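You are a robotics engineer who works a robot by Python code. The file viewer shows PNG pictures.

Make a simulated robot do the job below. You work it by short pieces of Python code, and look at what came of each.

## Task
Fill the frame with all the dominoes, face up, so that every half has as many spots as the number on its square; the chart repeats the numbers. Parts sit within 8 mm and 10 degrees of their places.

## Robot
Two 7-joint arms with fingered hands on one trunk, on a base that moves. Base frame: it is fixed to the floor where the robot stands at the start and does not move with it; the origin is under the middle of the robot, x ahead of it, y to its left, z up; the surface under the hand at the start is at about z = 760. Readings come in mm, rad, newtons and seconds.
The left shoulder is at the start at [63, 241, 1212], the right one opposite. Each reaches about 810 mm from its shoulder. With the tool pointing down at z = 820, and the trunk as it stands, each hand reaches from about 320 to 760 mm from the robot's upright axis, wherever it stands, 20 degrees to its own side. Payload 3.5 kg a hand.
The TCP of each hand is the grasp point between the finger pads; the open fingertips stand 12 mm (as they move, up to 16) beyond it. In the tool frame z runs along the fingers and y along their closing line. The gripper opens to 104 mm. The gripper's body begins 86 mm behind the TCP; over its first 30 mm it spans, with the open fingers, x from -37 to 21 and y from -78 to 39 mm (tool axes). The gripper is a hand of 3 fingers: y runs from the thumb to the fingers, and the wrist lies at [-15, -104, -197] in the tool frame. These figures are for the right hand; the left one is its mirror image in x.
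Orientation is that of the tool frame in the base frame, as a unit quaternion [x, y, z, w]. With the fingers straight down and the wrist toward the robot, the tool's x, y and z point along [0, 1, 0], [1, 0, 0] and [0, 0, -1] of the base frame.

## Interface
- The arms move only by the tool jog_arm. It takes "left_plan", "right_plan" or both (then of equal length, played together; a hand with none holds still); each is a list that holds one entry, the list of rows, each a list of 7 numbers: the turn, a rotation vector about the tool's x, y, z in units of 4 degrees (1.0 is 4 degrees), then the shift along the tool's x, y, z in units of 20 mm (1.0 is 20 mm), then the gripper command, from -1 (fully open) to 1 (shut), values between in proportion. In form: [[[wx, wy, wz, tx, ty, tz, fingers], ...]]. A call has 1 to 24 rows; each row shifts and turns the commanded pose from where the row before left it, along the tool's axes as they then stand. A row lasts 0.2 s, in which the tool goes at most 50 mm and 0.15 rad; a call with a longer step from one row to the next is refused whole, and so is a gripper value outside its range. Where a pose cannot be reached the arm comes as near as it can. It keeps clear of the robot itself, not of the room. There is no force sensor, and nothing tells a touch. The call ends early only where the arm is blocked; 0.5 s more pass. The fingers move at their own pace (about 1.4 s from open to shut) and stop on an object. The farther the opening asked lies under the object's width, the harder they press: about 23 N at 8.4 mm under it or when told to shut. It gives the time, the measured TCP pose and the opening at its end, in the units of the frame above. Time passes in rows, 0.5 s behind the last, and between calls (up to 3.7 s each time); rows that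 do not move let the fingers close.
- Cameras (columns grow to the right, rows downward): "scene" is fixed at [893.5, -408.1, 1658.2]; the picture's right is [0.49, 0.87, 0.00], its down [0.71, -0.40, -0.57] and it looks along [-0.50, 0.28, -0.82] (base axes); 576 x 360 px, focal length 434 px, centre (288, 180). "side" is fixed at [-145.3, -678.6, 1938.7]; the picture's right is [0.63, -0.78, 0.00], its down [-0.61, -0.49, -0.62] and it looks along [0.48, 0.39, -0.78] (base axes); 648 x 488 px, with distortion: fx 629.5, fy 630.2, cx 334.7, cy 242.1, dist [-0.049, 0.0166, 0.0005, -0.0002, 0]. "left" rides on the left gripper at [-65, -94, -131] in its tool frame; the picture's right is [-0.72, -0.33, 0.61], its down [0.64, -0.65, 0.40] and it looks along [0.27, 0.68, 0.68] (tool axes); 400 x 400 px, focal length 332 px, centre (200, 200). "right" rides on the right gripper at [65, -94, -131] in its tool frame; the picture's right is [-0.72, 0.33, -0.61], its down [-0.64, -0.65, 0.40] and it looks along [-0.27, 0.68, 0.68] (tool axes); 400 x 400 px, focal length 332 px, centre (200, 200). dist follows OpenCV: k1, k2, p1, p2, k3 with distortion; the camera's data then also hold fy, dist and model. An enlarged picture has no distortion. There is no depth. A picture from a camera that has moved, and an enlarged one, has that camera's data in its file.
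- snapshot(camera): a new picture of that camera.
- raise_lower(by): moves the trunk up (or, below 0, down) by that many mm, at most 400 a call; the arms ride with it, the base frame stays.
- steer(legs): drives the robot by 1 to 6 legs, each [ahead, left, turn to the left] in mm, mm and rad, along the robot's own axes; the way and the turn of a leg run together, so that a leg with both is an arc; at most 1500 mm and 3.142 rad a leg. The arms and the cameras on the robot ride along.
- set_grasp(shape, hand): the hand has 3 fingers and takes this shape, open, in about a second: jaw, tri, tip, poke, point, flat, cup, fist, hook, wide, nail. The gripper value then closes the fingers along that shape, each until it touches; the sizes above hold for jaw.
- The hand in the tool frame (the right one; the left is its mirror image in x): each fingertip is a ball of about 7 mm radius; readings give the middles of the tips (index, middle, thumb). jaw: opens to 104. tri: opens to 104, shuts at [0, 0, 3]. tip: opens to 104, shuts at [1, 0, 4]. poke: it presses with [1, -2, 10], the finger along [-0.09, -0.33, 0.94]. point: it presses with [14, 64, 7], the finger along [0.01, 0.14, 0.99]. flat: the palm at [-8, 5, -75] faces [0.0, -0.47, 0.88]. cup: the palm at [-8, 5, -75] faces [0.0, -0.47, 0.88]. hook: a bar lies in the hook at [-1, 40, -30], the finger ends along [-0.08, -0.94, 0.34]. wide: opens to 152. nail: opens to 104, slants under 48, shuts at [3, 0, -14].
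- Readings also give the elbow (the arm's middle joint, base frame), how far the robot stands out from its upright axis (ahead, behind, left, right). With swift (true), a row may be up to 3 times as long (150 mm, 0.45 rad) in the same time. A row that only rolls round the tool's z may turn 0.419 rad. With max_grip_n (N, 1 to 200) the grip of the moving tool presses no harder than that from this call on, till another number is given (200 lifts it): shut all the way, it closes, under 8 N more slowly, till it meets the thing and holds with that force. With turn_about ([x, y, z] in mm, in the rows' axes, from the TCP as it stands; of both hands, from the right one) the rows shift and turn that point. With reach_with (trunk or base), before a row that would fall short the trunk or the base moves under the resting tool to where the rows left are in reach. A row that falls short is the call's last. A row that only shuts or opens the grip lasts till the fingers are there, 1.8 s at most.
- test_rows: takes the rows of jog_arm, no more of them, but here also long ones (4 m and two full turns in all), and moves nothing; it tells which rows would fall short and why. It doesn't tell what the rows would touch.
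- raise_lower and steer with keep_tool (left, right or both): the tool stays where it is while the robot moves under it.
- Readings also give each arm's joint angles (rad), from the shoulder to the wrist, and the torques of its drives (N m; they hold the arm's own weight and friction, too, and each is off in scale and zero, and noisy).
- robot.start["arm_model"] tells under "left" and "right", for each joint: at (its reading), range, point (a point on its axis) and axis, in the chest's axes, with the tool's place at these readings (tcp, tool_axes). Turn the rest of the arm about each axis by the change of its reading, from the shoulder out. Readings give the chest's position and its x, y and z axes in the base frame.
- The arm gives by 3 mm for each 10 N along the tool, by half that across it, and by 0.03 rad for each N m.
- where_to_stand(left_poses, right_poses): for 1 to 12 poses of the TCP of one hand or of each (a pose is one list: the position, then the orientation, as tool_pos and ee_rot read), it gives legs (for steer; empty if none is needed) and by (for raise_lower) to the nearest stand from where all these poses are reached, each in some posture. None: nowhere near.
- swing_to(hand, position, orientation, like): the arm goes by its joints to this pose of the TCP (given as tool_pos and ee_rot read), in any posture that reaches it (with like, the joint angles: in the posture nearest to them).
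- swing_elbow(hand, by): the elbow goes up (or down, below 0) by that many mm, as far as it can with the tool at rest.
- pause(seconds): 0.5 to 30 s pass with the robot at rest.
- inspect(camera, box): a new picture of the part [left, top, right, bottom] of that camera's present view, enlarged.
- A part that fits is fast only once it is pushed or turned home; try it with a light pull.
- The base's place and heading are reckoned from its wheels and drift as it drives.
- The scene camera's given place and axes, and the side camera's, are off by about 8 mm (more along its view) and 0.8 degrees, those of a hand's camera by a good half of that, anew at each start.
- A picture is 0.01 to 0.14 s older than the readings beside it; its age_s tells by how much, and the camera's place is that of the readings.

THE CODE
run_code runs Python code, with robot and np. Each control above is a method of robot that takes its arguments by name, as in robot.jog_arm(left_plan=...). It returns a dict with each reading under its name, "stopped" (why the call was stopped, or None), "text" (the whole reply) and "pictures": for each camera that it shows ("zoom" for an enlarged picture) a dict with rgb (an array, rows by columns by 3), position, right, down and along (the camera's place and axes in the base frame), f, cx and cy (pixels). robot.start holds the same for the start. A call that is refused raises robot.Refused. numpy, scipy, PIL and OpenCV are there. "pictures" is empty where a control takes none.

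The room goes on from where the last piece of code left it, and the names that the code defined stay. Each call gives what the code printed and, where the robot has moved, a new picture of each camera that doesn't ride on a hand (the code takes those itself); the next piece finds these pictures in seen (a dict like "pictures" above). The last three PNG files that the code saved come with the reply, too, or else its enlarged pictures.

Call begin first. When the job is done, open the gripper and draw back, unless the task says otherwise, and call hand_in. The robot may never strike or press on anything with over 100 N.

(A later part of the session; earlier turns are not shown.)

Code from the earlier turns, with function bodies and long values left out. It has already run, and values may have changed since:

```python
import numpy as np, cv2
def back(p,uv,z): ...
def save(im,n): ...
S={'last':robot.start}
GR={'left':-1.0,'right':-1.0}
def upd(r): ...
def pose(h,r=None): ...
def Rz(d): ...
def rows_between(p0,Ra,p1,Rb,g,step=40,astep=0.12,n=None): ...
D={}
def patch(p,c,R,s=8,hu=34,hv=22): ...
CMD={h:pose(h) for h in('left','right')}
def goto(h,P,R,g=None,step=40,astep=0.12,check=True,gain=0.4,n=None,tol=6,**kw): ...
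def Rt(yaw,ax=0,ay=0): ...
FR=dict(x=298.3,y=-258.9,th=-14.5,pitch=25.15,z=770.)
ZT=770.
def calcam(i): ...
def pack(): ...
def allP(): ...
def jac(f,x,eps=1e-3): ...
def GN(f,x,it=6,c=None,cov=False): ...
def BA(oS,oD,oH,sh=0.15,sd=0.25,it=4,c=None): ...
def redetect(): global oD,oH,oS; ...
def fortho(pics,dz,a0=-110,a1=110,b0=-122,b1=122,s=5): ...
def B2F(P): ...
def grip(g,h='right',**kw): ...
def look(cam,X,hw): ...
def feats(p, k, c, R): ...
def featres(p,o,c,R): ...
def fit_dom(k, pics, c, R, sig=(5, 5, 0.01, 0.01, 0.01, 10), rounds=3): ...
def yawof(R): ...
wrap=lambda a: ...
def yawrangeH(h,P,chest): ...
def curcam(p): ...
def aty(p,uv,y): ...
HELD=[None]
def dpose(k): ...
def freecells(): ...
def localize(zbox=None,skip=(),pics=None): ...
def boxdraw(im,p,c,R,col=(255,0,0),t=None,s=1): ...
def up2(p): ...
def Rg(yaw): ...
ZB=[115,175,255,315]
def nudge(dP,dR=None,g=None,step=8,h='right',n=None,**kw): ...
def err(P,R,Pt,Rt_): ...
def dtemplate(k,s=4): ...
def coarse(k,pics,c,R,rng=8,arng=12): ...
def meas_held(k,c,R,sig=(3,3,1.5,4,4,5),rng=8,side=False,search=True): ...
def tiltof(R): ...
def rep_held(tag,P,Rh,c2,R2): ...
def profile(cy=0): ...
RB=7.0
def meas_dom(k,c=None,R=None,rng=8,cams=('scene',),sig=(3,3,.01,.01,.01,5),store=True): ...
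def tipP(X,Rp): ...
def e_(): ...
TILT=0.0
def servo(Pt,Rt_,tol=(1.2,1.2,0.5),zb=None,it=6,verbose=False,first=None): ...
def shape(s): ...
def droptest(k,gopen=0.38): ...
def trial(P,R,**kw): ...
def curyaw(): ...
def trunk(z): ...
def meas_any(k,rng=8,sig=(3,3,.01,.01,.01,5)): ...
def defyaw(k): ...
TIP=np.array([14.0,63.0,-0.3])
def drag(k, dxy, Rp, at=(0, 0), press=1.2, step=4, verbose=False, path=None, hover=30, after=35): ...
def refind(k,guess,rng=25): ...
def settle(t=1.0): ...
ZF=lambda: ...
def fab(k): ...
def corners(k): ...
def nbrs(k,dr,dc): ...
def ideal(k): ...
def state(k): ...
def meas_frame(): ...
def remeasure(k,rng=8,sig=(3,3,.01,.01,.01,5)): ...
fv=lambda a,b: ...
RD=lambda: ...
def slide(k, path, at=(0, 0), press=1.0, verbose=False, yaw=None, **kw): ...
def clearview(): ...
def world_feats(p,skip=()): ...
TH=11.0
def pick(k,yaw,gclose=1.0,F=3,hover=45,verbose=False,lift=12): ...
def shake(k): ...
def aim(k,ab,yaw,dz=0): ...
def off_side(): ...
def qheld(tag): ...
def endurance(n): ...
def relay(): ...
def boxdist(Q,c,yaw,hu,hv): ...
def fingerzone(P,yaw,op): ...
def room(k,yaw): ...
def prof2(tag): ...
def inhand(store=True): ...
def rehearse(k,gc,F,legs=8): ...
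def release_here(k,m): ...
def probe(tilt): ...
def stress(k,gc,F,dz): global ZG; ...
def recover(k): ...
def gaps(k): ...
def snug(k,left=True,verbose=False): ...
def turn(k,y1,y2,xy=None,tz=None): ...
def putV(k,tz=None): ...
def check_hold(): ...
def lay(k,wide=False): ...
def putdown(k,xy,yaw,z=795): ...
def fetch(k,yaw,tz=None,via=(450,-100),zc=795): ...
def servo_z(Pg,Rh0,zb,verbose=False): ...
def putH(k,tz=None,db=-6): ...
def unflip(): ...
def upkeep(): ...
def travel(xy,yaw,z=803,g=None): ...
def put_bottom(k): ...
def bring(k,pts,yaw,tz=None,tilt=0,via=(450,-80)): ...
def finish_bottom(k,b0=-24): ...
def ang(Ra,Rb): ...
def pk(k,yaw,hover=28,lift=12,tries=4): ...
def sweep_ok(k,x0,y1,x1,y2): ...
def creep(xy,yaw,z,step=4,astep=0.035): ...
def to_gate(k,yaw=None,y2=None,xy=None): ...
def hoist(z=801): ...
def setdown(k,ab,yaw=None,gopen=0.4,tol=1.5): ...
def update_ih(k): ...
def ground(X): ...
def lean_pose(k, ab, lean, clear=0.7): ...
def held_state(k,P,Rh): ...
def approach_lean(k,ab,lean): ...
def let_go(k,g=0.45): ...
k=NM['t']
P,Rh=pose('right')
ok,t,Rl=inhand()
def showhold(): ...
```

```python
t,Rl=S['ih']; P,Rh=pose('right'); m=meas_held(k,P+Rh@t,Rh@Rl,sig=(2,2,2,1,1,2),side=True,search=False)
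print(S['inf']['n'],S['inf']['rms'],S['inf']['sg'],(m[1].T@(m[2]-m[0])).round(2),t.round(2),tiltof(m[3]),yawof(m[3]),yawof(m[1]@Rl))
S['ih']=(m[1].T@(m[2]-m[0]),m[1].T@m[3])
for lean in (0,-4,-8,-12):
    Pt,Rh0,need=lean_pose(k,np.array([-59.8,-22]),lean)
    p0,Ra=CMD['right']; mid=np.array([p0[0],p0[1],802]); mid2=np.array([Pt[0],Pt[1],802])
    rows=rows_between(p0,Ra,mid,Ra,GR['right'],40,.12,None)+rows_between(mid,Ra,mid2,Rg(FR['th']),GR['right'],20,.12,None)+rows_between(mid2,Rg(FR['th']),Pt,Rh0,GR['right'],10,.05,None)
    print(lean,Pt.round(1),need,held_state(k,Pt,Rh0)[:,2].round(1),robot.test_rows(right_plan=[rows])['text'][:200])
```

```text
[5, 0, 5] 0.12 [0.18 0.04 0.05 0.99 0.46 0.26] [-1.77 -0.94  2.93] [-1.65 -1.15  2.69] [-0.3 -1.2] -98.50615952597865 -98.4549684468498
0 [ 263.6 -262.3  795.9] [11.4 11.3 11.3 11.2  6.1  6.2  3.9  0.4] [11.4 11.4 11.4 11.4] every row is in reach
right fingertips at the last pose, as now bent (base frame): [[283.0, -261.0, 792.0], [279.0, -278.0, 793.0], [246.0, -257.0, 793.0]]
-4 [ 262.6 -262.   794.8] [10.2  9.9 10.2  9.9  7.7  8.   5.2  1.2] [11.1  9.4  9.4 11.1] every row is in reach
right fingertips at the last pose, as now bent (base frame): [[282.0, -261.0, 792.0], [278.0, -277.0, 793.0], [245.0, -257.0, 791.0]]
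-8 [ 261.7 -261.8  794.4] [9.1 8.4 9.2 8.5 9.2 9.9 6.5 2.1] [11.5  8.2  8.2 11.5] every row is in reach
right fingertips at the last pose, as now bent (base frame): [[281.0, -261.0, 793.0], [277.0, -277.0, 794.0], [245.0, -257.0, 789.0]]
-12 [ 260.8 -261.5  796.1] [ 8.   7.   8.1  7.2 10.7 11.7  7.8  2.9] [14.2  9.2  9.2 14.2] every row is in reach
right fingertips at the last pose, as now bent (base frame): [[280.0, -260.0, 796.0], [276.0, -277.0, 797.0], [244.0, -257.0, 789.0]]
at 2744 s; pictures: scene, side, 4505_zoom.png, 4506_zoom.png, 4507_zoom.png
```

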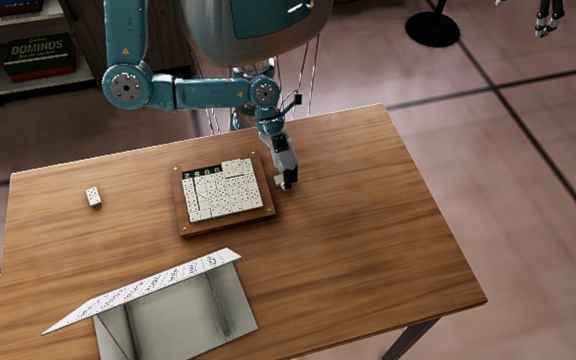

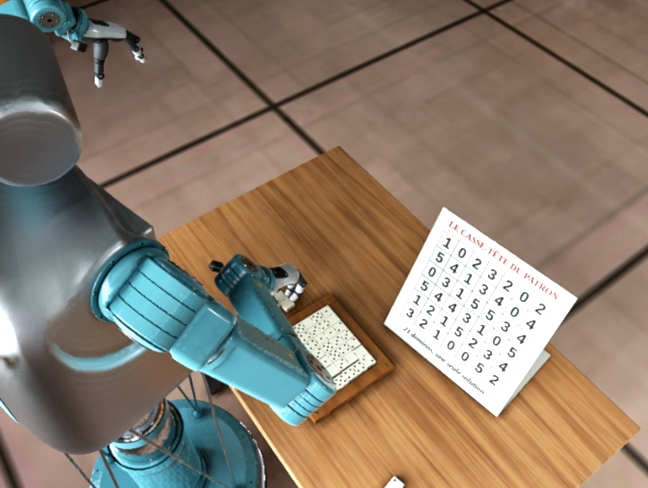

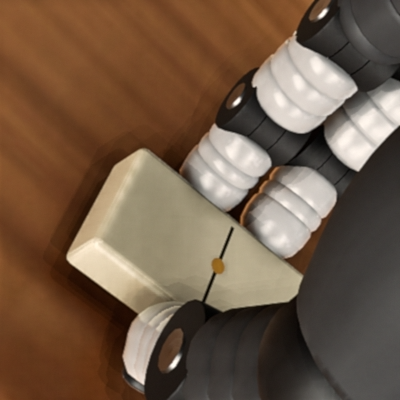

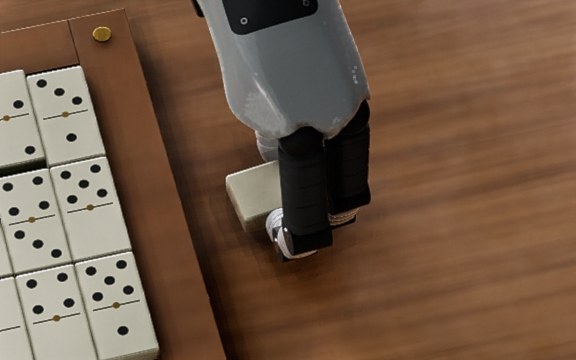

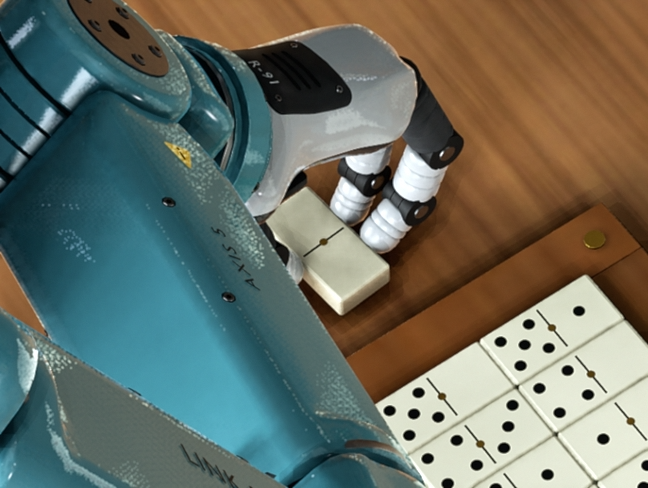

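```python
approach_lean(k,np.array([-59.4,-20.]),-7); showhold()
```

```text
need [9.4 8.8 9.4 8.9 8.8 9.4 6.2 1.9] tcp [ 262.8 -260.   794. ]
Traceback (most recent call last):
  File "code103", line 1, in <module>
    approach_lean(k,np.array([-59.4,-20.]),-7); showhold()
    ~~~~~~~~~~~~~^^^^^^^^^^^^^^^^^^^^^^^^^^^^^
  File "code91", line 23, in approach_lean
    hoist(); creep(Pt[:2],FR['th'],802)
    ~~~~~^^
  File "code88", line 21, in hoist
    P=CMD['right'][0]; goto('right',[P[0],P[1],z],CMD['right'][1],step=2,check=False); check_hold()
                                                                                       ~~~~~~~~~~^^
  File "code74", line 5, in check_hold
    if not ok or c[2]>t0[2]+1.5: save(S['z']['rgb'],'a.png'); raise Fail(f'hold? {ok} {c} width {S["last"]["right_gripper_width"]}')
                                                              ^^^^^^^^^^^^^^^^^^^^^^^^^^^^^^^^^^^^^^^^^^^^^^^^^^^^^^^^^^^^^^^^^^^^^^
Fail: hold? False [-2.42627024  2.63854887  3.00827919] width 21.0
at 2747 s; pictures: scene, side, a.png
```

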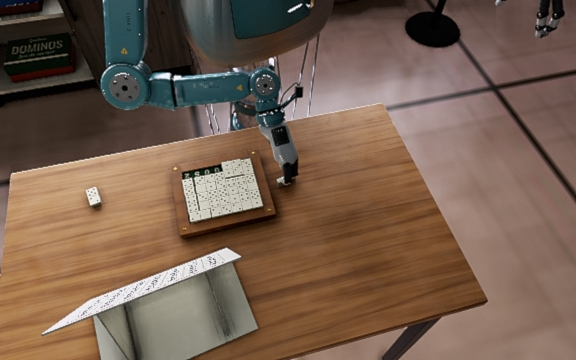

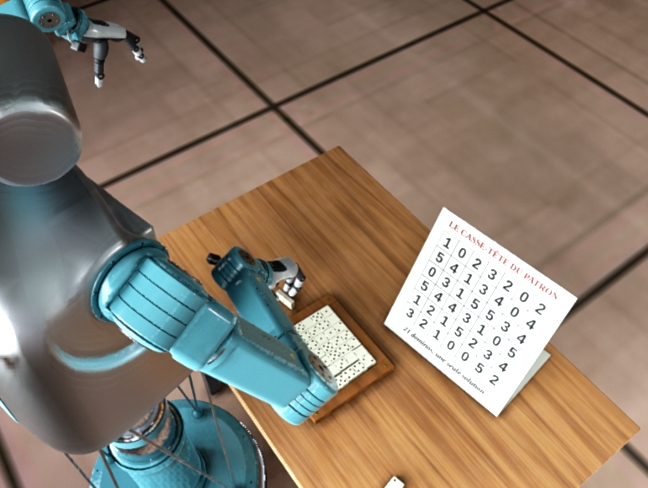

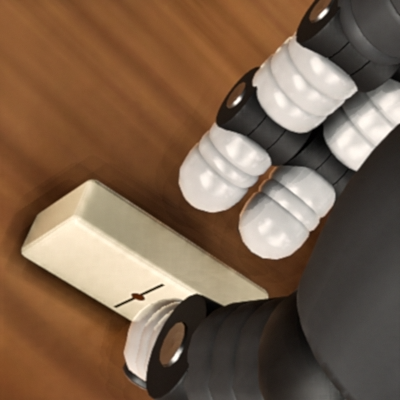

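```python
Ph,Rhh=pose('right'); print(Ph, S['last']['right_fingertips'])
HELD[0]=None
nudge([0,0,25],step=6); grip(0.25)
travel((330,-150),60,z=826)
X=np.array([372,-105,770.]); p=look('scene',X,45); q=look('side',X,45)
save(up2(p),'a.png'); save(up2(q),'b.png')
```

```text
[ 373.6 -103.4  801.9] [[6.5, 18.8, 4.1], [-11.1, 18.3, 3.8], [0.1, -18.7, 3.5]]
at 2753 s; pictures: scene, side, a.png, b.png
```

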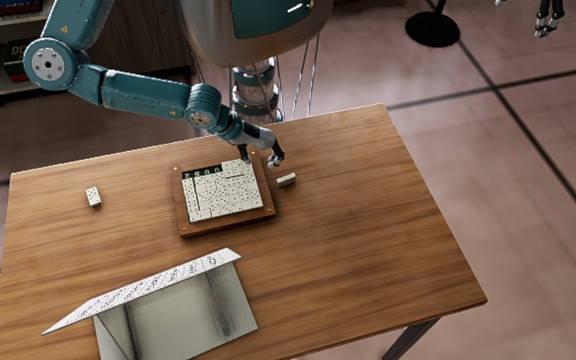

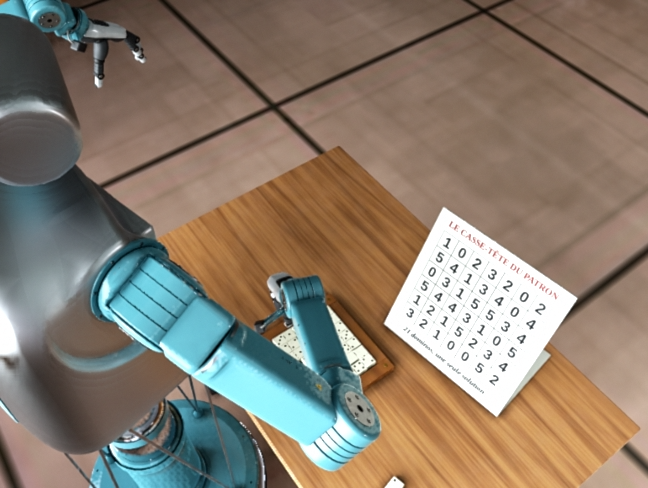

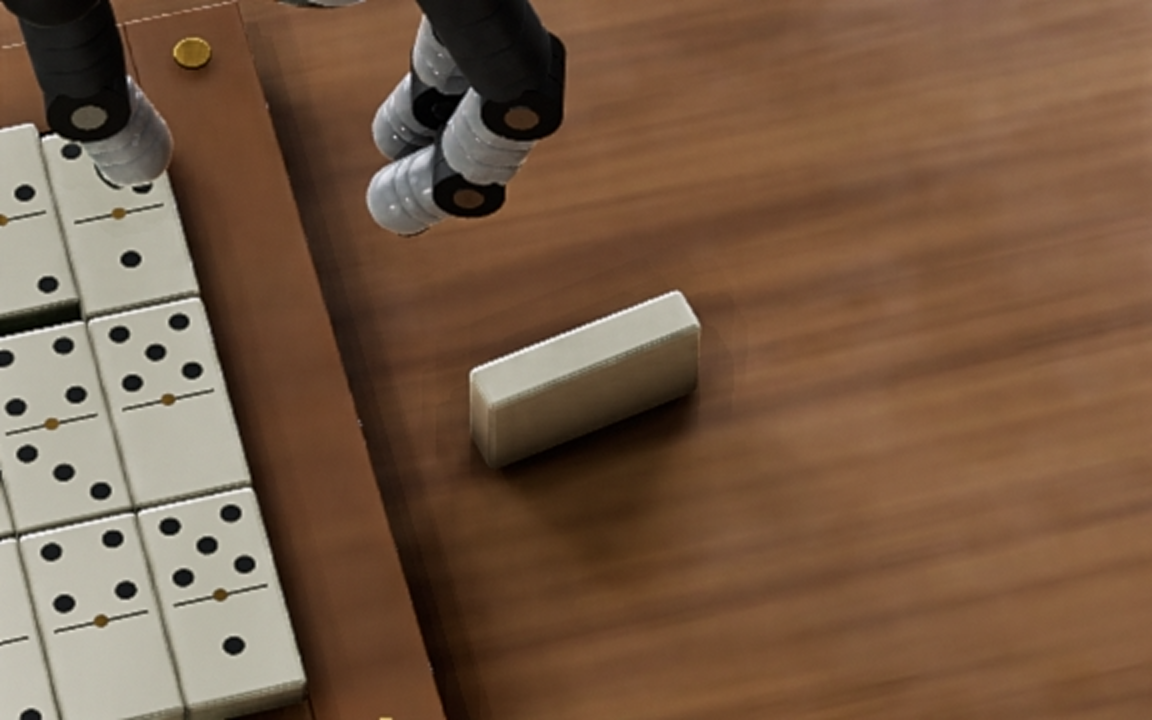

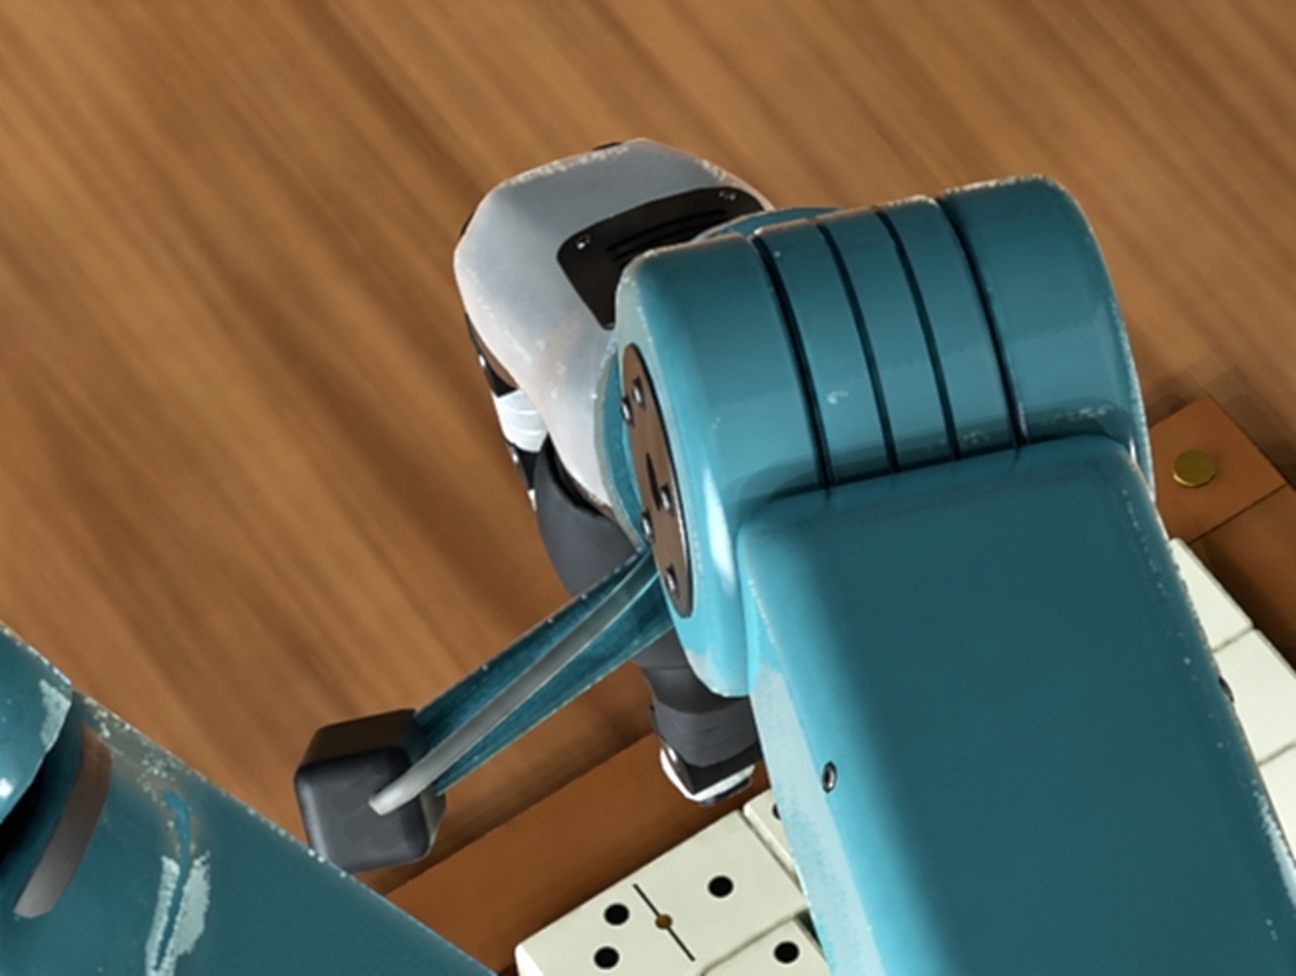

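```python
import linecache
ZTAB=ZT-TH
C=np.array([back(p,np.array(uv)/2,ZTAB+24) for uv in [(470,372),(681,291),(700,325),(492,405)]]); print(C.round(1), C.mean(0), np.linalg.norm(C[1]-C[0]), np.linalg.norm(C[2]-C[1]))
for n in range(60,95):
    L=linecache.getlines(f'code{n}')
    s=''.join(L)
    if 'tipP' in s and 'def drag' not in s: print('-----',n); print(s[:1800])
print(TIP,RB)
```

```text
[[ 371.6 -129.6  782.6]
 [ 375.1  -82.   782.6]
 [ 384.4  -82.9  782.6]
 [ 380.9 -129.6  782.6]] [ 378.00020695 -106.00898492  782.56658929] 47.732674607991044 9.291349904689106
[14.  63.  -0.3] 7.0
at 2753 s; pictures: none, as the robot has not moved
```

```python
c0=C.mean(0); e=C[1]-C[0]+C[2]-C[3]; e/=np.linalg.norm(e); n=np.array([e[1],-e[0],0]); print(n)
shape('point'); Rp=Rt(45)
X=c0-n*(5.5+7+5); X[2]=ZTAB+22-RB
Pt=tipP(X,Rp)
travel(Pt[:2],45,z=822); goto('right',Pt+[0,0,18],Rp,step=8); settle(.5)
P,Rh=localize(); print((P-Pt).round(1),S['loc'])
nudge((Pt+[0,0,18]-P)*0.7+[0,0,-18],step=4); settle(.7)
P,Rh=localize(); print((P-Pt).round(1),S['loc'])
save(up2(look('scene',c0,45)),'a.png')
```

```text
[ 0.99719142 -0.07489507  0.        ]
[ 1.   0.2 17.3] {'n': [21], 'med': 0.26, 'sg': array([0.05, 0.02, 0.1 ]), 'd': array([-0.4,  0.3, -0.4, -0.2, -0.2, -1.1])}
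[-0.3 -1.2  0.6] {'n': [23], 'med': 0.36, 'sg': array([0.06, 0.01, 0.08]), 'd': array([-0.3,  0. ,  0.2, -0.5,  0.6, -1.2])}
at 2760 s; pictures: scene, side, a.png
```

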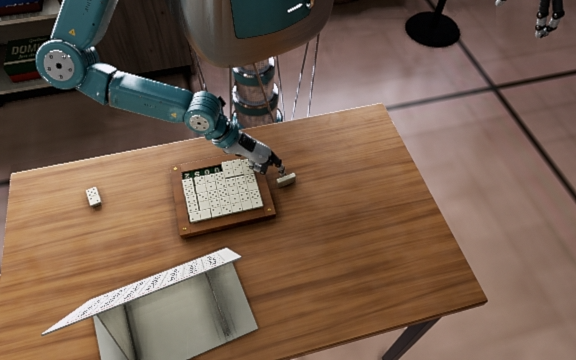

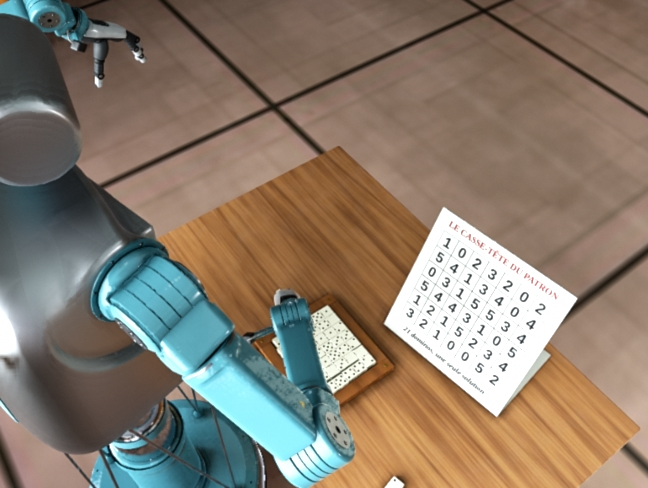

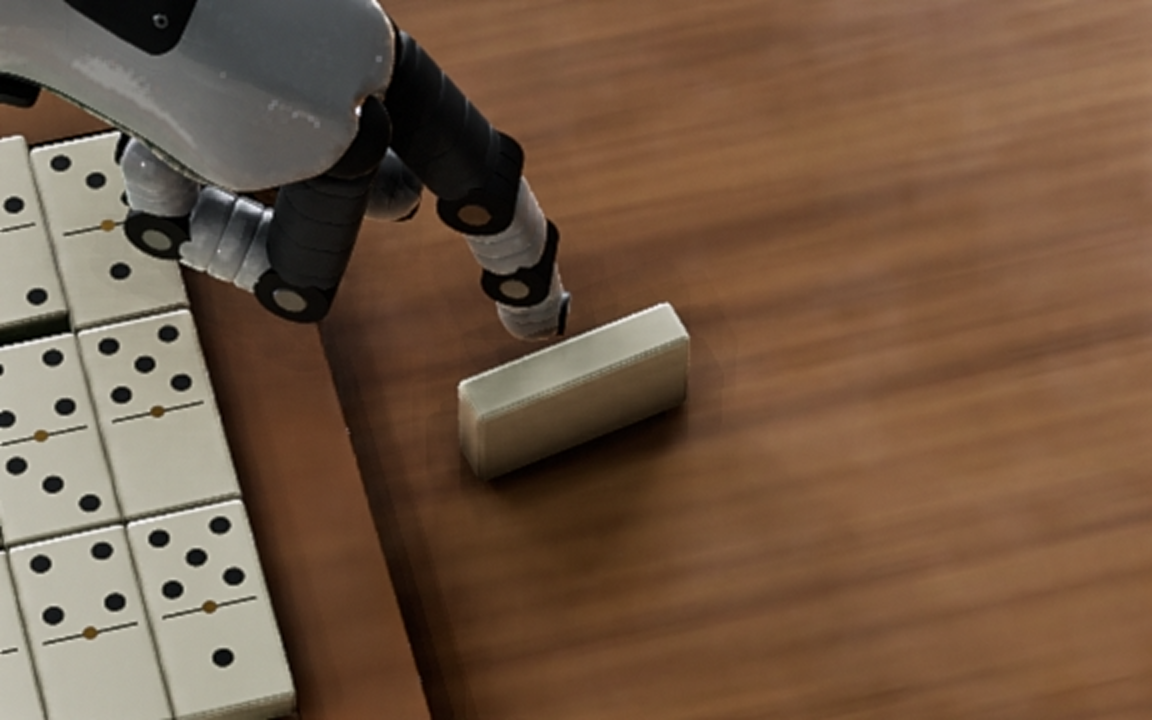

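```python
nudge(n*5,step=2); nudge(n*17+[0,0,3],step=1.5); settle(.5); nudge(-n*10+[0,0,28],step=8)
save(up2(look('scene',c0+n*15,45)),'a.png')
```

```text
at 2765 s; pictures: scene, side, a.png
```

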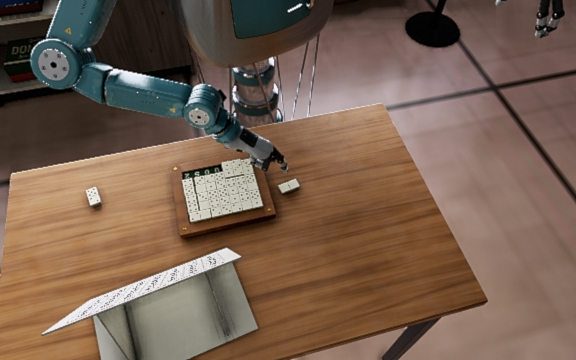

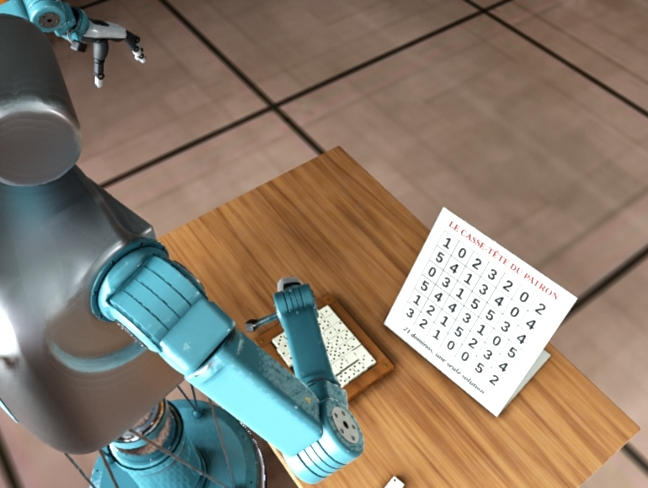

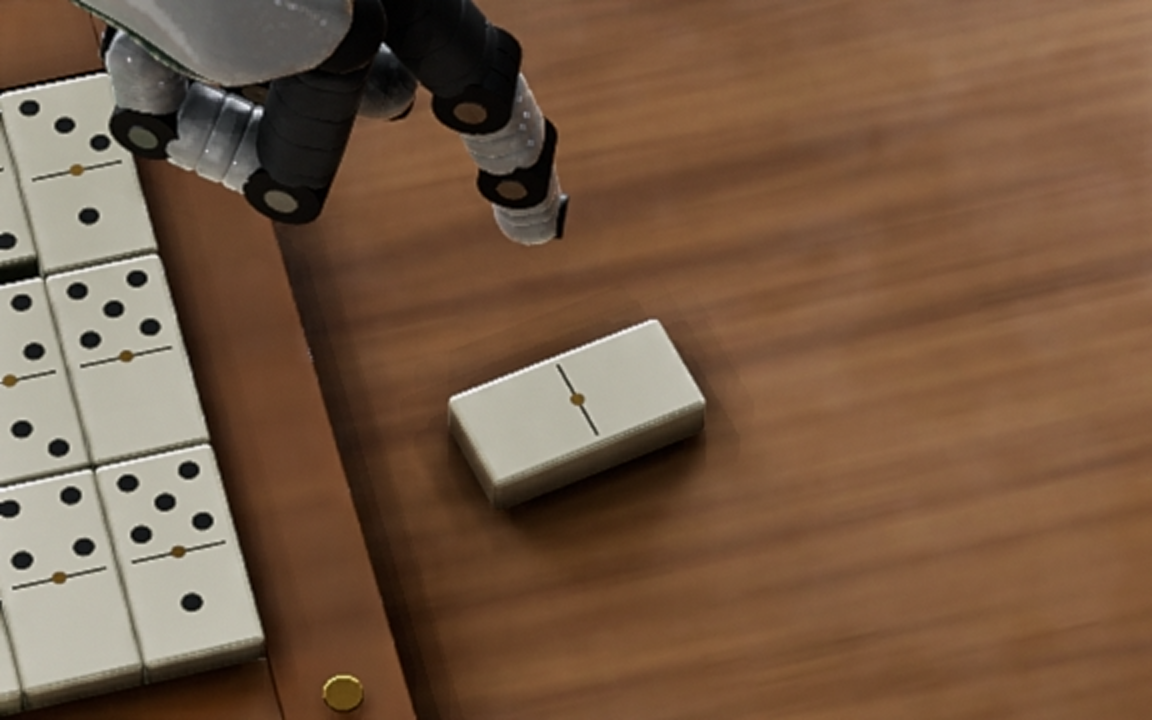

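```python
D[k][2]=-94; refind(k,(c0+n*17.5)[:2],rng=12); print(D[k],defyaw(k),room(k,defyaw(k)),S['inf']['n'],S['inf']['rms'])
print([x for x in S.keys()], TILT)
```

```text
[ 394.09496751 -107.19470877  -94.25460842] -4.254608424271311 (np.float64(37.8), 'frame') [5] 0.06
['last', 'loc', 'pics', 'hp', 'inf', 'm', 'ih', 'frac', 'z', 'rel'] 0.0
at 2765 s; pictures: 4544_zoom.png, 4545_zoom.png
```

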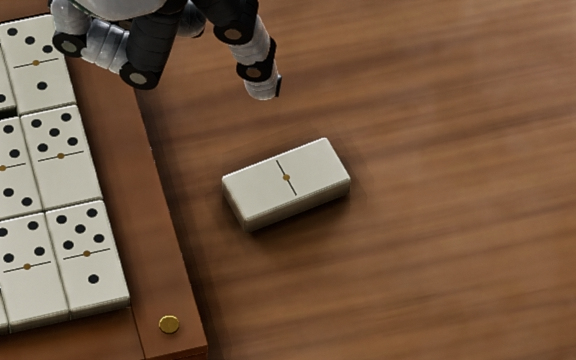

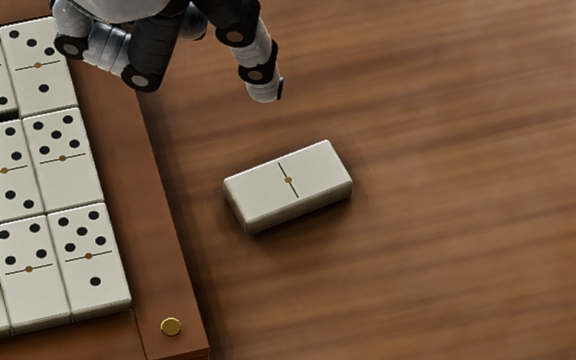

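```python
print([j['range'] for j in robot.start['arm_model']['right']['joints']] if 'joints' in robot.start['arm_model']['right'] else robot.start['arm_model']['right'])
shape('jaw'); travel(D[k][:2],defyaw(k),g=0.25); pk(k,defyaw(k),lift=5)
print(S['last']['right_joint angles'],S['last']['right_fingertips'],S['last']['right_gripper_width']); showhold()
```

```text
{'at': [0.41591, 0.51609, -0.13265, 2.50245, 0.47281, -1.9998, 0.53599], 'range': [[-1.15192, 2.96706], [-0.40143, 2.56563], [-2.56563, 2.56563], [0.03491, 2.51327], [-2.86234, 2.86234], [-2.00713, 2.00713], [-3.00197, 3.00197]], 'point': [[20.0, -173.5, 0.0], [20.0, -240.5, 0.0], [51.8, -285.2, -72.0], [152.8, -386.1, -230.1], [204.8, -350.5, -160.9], [256.7, -262.5, -1.6], [294.9, -262.5, -41.2]], 'axis': [[0.0, -1.0, 0.0], [-0.9147, 0.0, -0.4041], [0.3514, -0.4935, -0.7956], [-0.0768, -0.8621, 0.5009], [0.2745, 0.4647, 0.8418], [0.3682, -0.8595, 0.3544], [0.6937, 0.0001, -0.7203]], 'slides': [False, False, False, False, False, False, False], 'tcp': [384.2, -247.4, -184.8], 'tool_axes': [[-0.0004, 1.0, -0.0002], [0.9927, 0.0004, 0.1205], [0.1205, -0.0001, -0.9927]]}
pick (0, 0) dz=-0.1+-0.13 seat [-1.4  6.1  3.3] -> [-1.3  6.1  3.3] turn [-0.  0.  0.] n=[1] w=23.2 RETRY
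pick (0, 0) dz=-0.3+-0.13 seat [-0.9  5.3  3.1] -> [-0.8  5.3  3.3] turn [-0.1 -0.   0.2] n=[1] w=19.0 RETRY
pick (0, 0) dz=-0.2+-0.13 seat [-1.   5.5  3.2] -> [-0.8  5.5  3.4] turn [-0.1 -0.   0.2] n=[1] w=19.5 RETRY
pick (0, 0) dz=0.0+-0.13 seat [-2.6 -1.3  3.4] -> [-2.2 -1.5  4. ] turn [ 0.2  0.  -0.5] n=[4] w=19.2 RETRY
Traceback (most recent call last):
  File "code109", line 2, in <module>
    shape('jaw'); travel(D[k][:2],defyaw(k),g=0.25); pk(k,defyaw(k),lift=5)
                                                     ~~^^^^^^^^^^^^^^^^^^^^
  File "code86", line 33, in pk
    raise Fail('no good pinch')
Fail: no good pinch
at 2865 s; pictures: scene, side, 4683_zoom.png, 4691_zoom.png, 4701_zoom.png
```

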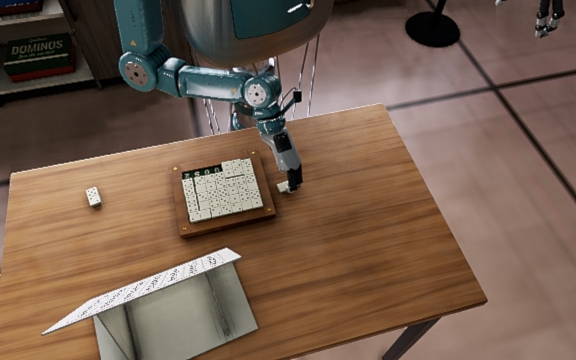

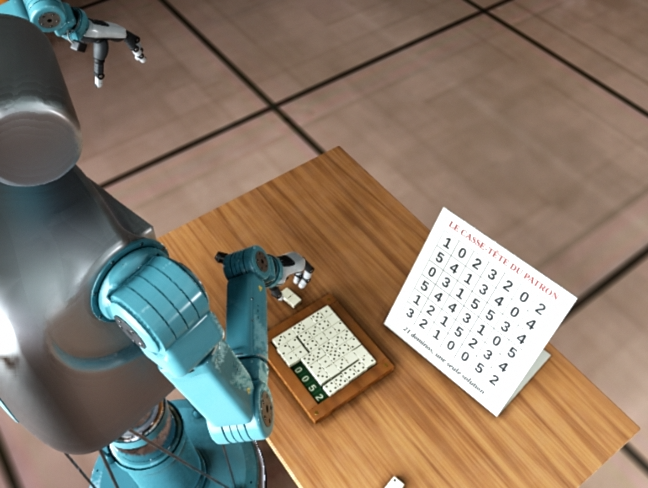

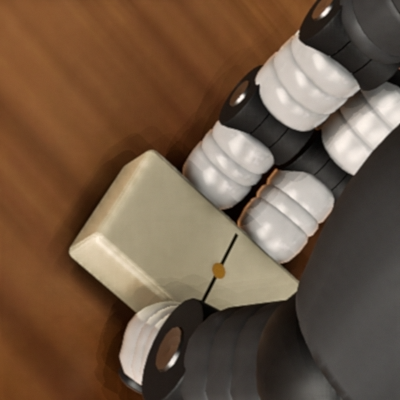

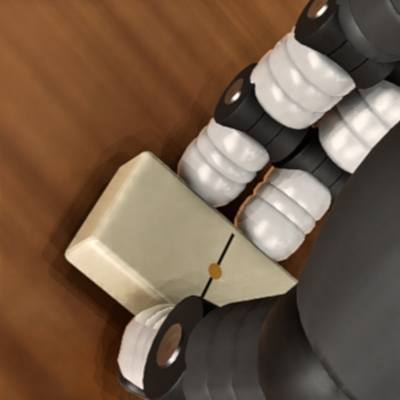

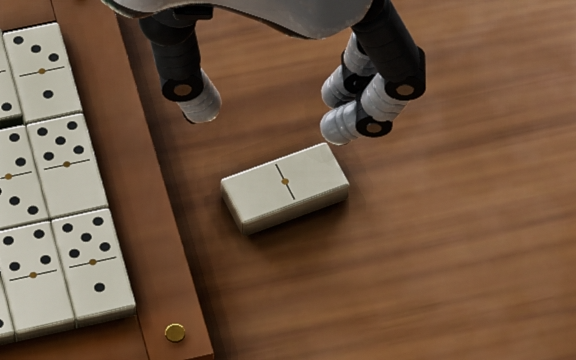

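```python
if 'coarse_pips' not in globals(): coarse_pips=coarse
def coarse(k,pics,c,R,rng=8,arng=12):
    if k!=(0,0): return coarse_pips(k,pics,c,R,rng,arng)
    s=5; us=(np.arange(8*s)+.5)/s-4; vs=5-(np.arange(10*s)+.5)/s; U,V=np.meshgrid(us,vs)
    T=np.maximum(np.clip((0.35-np.abs(U))*s+.5,0,1),np.clip((1.4-np.hypot(U,V))*s+.5,0,1)); T=cv2.GaussianBlur((1-T).astype(np.float32),(0,0),1.2); best=(-9,)
    for a in np.arange(-arng,arng+.1,1.5):
        Ra=R@Rz(a); tot=0
        for p in pics:
            im=patch(p,c,Ra,s=s,hu=4+rng,hv=5+rng)[...,2].astype(np.float32)
            m=cv2.matchTemplate(im,T,cv2.TM_CCOEFF_NORMED); tot=tot+np.clip(m,0,1)**2
        i,j=np.unravel_index(np.argmax(tot),tot.shape)
        if tot[i,j]>best[0]: best=(float(tot[i,j]),c+Ra@np.array([(j-(tot.shape[1]-1)/2)/s,-(i-(tot.shape[0]-1)/2)/s,0]),Ra)
    return best[1],best[2],round(best[0],2)
WL=[]
if 'upd0' not in globals(): upd0=upd
def upd(r):
    r=upd0(r); WL.append((r['time'],r['right_gripper_width'],r['right_fingertips'])); return r
pk(k,defyaw(k),lift=5,tries=1)
for w in WL[-14:]: print(w)
showhold()
```

```text
pick (0, 0) dz=-0.3+-0.14 seat [-1.2 -2.2  3.1] -> [-1.1 -2.4  3.6] turn [-0.3  0.   0.5] n=[4] w=20.3 OK
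(2870.3, 39.7, [[5.2, 26.5, 4.1], [-11.0, 26.2, 4.2], [0.5, -28.4, 3.3]])
(2870.6, 39.7, [[5.2, 26.5, 4.1], [-11.0, 26.2, 4.2], [0.5, -28.4, 3.3]])
(2871.3, 39.7, [[5.2, 26.5, 4.1], [-11.0, 26.2, 4.2], [0.5, -28.4, 3.3]])
(2871.8, 39.7, [[5.2, 26.5, 4.1], [-11.0, 26.2, 4.2], [0.5, -28.4, 3.3]])
(2872.5, 39.7, [[5.2, 26.5, 4.1], [-11.0, 26.2, 4.2], [0.5, -28.4, 3.3]])
(2873.9, 22.3, [[6.2, 16.9, 3.0], [-10.3, 18.1, 4.2], [0.4, -20.0, 2.4]])
(2875.4, 20.7, [[5.3, 16.6, 4.2], [-9.6, 17.0, 4.0], [0.0, -20.4, 3.4]])
(2876.6, 20.3, [[5.3, 16.6, 4.2], [-11.2, 16.7, 4.5], [0.0, -20.4, 3.4]])
(2877.1, 20.3, [[5.3, 16.6, 4.2], [-11.2, 16.7, 4.5], [0.0, -20.4, 3.4]])
(2877.6, 20.3, [[5.3, 16.6, 4.2], [-11.2, 16.7, 4.5], [0.0, -20.4, 3.4]])
(2878.3, 20.3, [[5.3, 16.6, 4.2], [-11.2, 16.7, 4.5], [0.0, -20.4, 3.4]])
(2879.2, 20.3, [[5.3, 16.6, 4.2], [-11.2, 16.7, 4.5], [0.0, -20.4, 3.4]])
(2879.8, 20.3, [[5.3, 16.6, 4.2], [-11.2, 16.7, 4.5], [0.0, -20.4, 3.4]])
(2880.3, 20.3, [[5.3, 16.6, 4.2], [-11.2, 16.7, 4.5], [0.0, -20.4, 3.4]])
at 2880 s; pictures: scene, side, b.png
```

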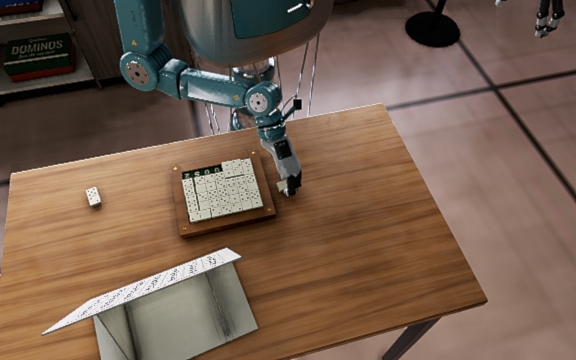

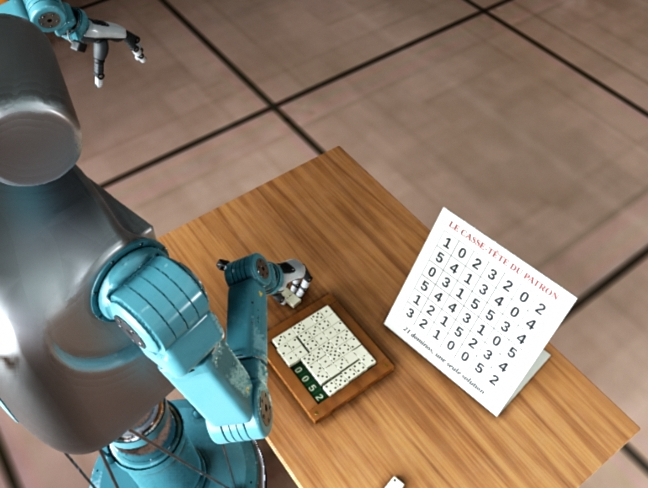

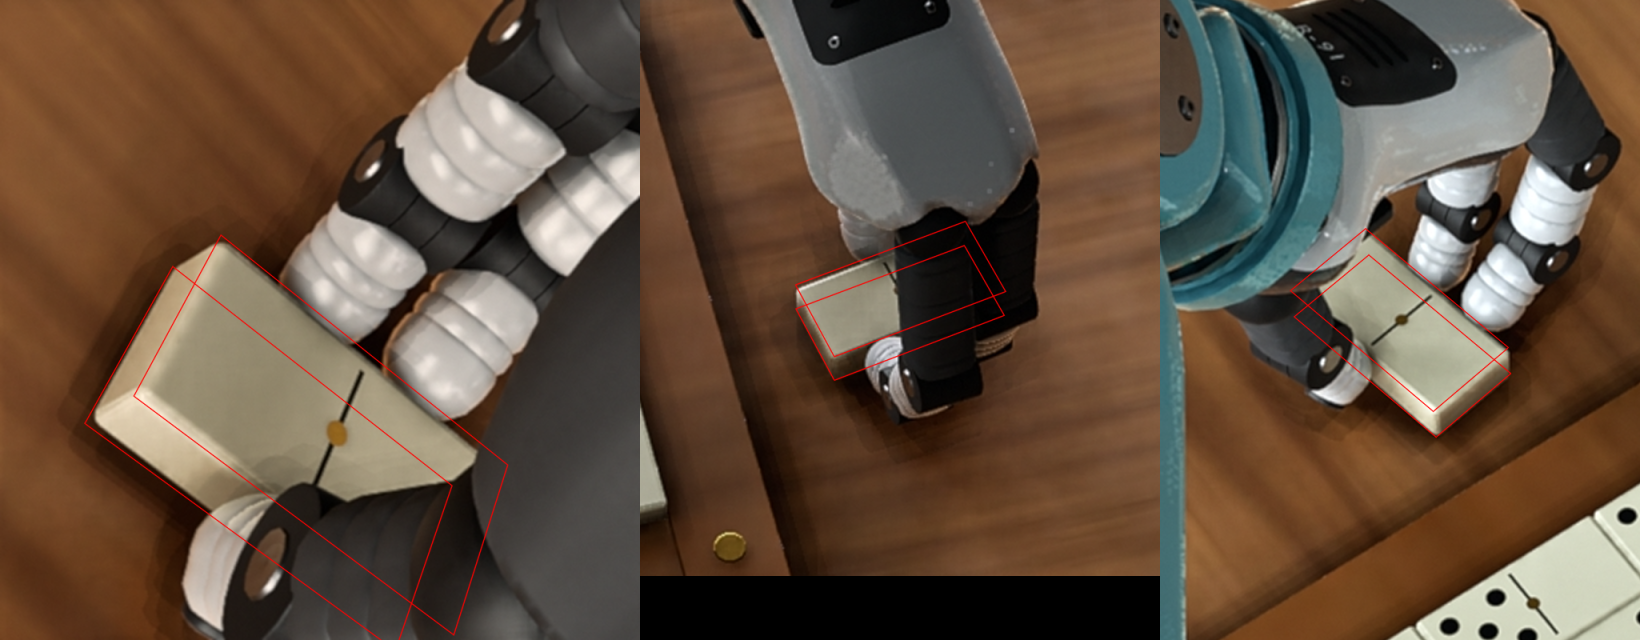

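```python
def seat3(k):
    t,Rl=S['ih']; P,Rh=pose('right'); m=meas_held(k,P+Rh@t,Rh@Rl,sig=(2,2,2,1,1,2) if k==(0,0) else (2,2,2,3,3,3),side=True,search=False)
    t2=m[1].T@(m[2]-m[0]); print('seat3',S['inf']['n'],S['inf']['rms'],t2.round(2),'was',t.round(2),tiltof(m[3]))
    if S['inf']['rms']<2: S['ih']=(t2,m[1].T@m[3])
seat3(k)
approach_lean(k,np.array([-59.4,-20.]),-7); showhold()
```

```text
seat3 [4, 0, 5] 0.12 [-1.41 -1.91  4.27] was [-1.08 -2.4   3.57] [-0.  -0.2]
need [8.4 7.9 8.4 7.9 7.1 7.6 4.6 1.9] tcp [ 263.5 -260.6  794.3]
   seat one [-1.39 -2.01  4.29] moved [ 0. -0.  0.] tilt [-0.   6.6] [4, 0] 0.01
   err [ 0.94 -1.48  0.74] [-0.1 -0.1  0.1] underside centre [-58.42 -21.51   9.06] [36] [0.05 0.02 0.07]
   err [ 0.27 -0.22  0.67] [-0.1 -0.1  0.1] underside centre [-59.09 -20.26   9.  ] [32] [0.05 0.02 0.07]
[[-47.2 -44.2  10.5]
 [-71.  -44.3   7.6]
 [-71.    3.7   7.5]
 [-47.2   3.8  10.4]]
at 2902 s; pictures: scene, side, c.png, b.png
```

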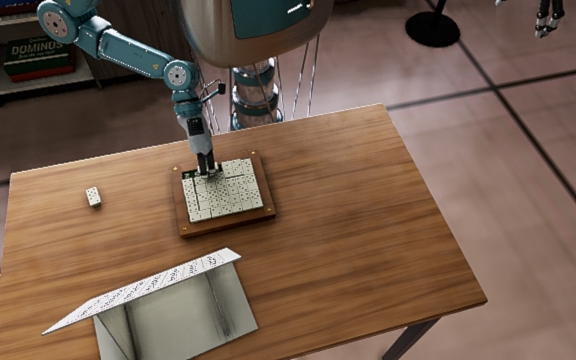

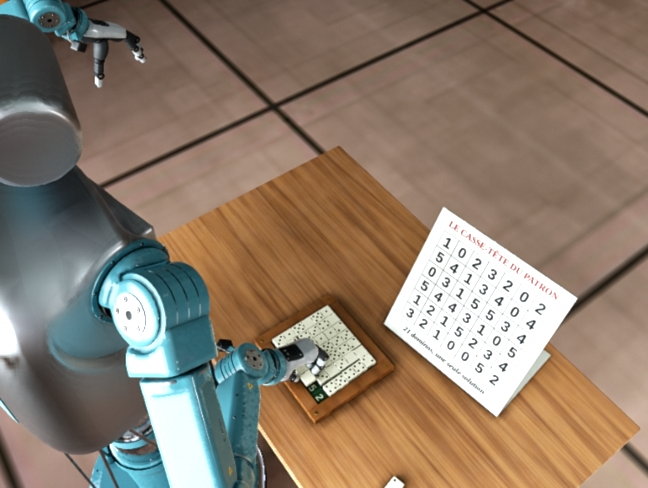

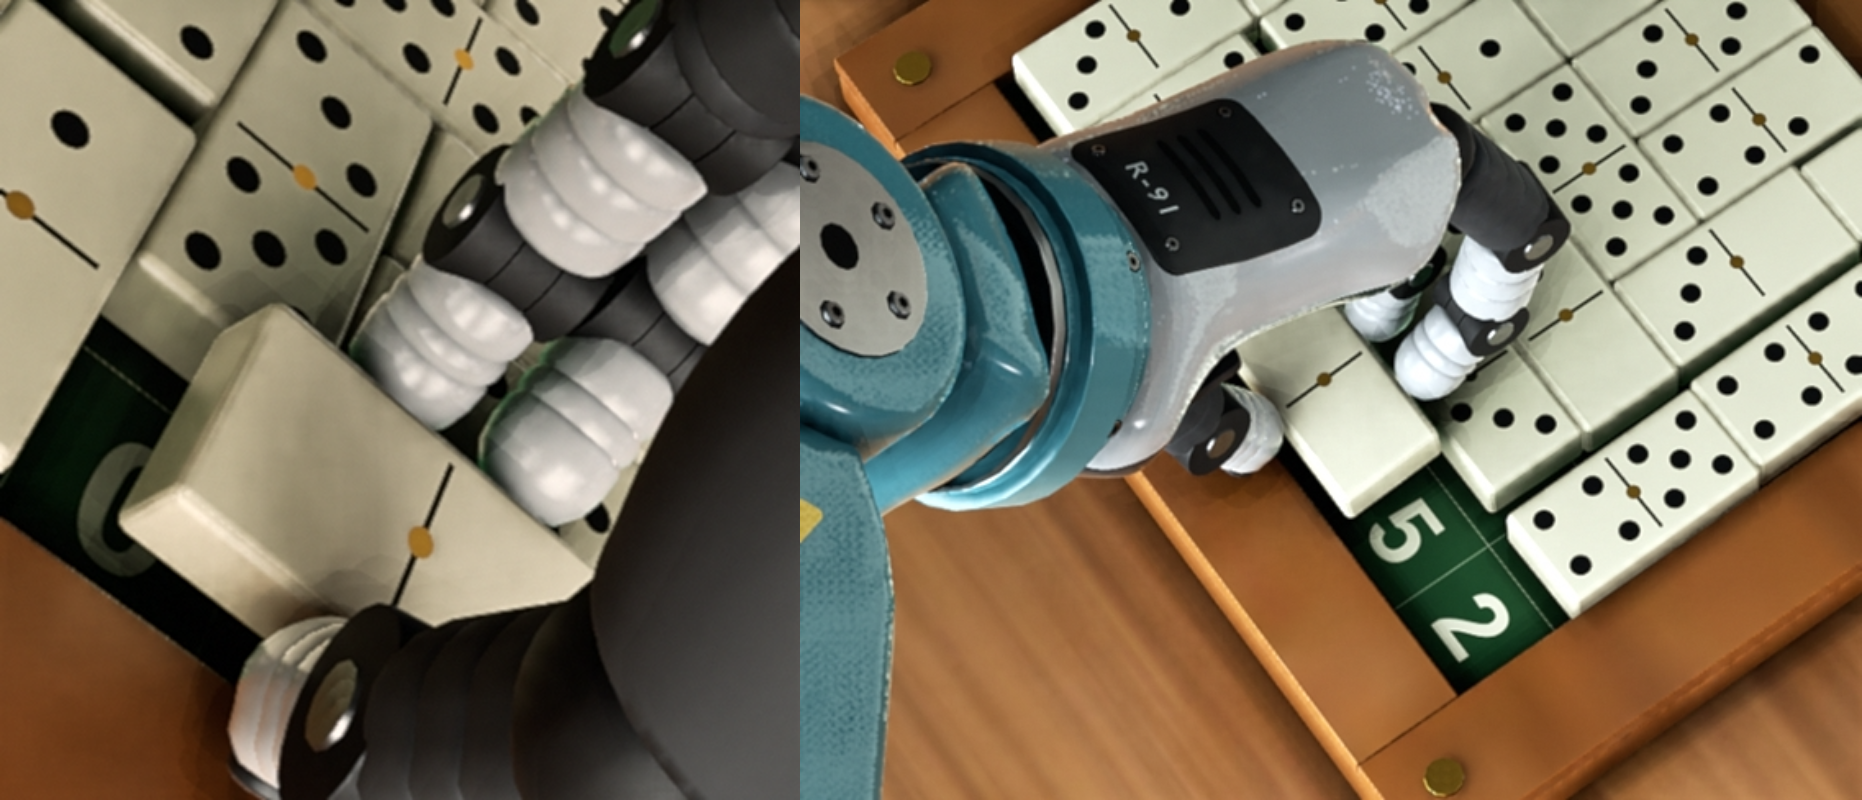

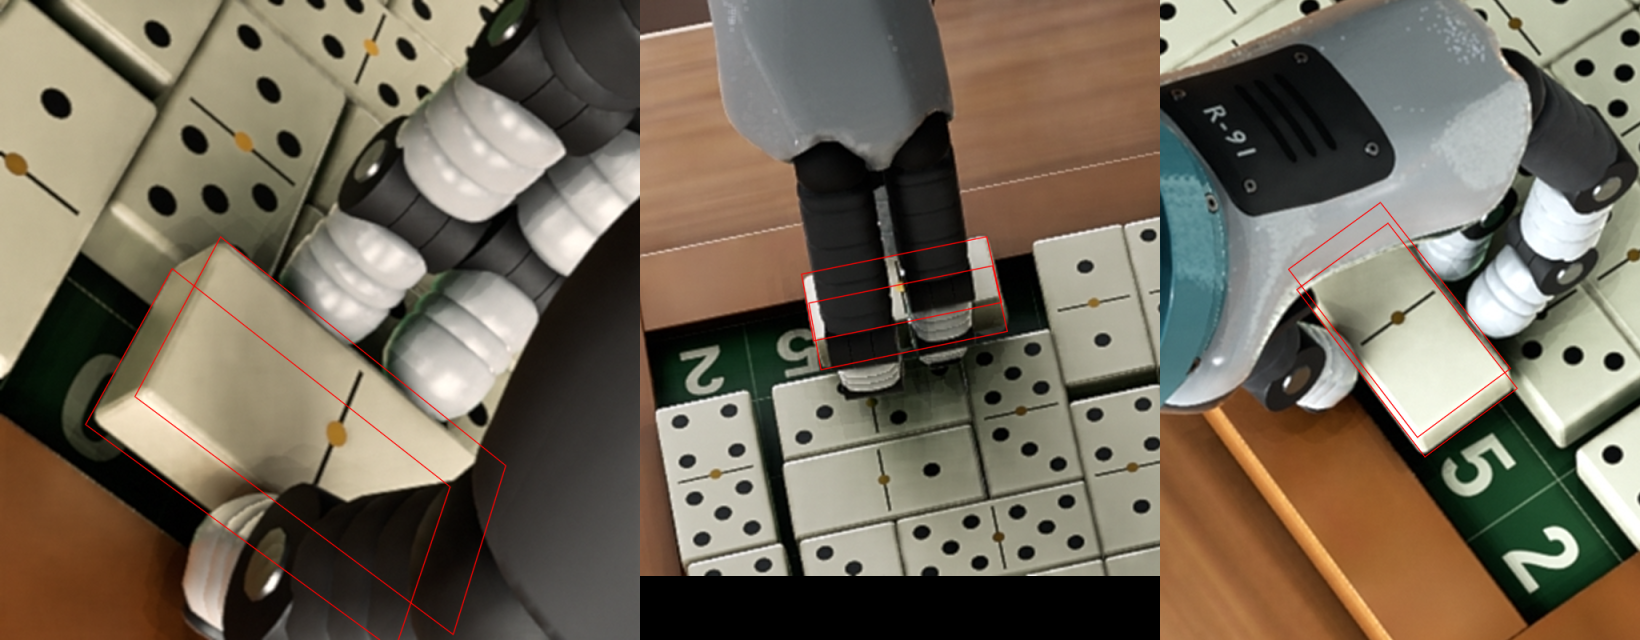

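```python
let_go(k); remeasure(k); print(fab(k), ideal(k), corners(k).round(1))
```

```text
t(0, 0): from packed (-3.20,-7.95) yaw +3.5 | from square (+1.4,-4.6) [5] 0.05
(np.float64(-60.65228342702839), np.float64(-16.99828161647796), np.float64(3.4808728740456445)) [-57.45  -9.05] [[-50.1   7.7]
 [-47.2 -40.2]
 [-71.2 -41.7]
 [-74.1   6.2]]
at 2915 s; pictures: scene, side, a.png
```

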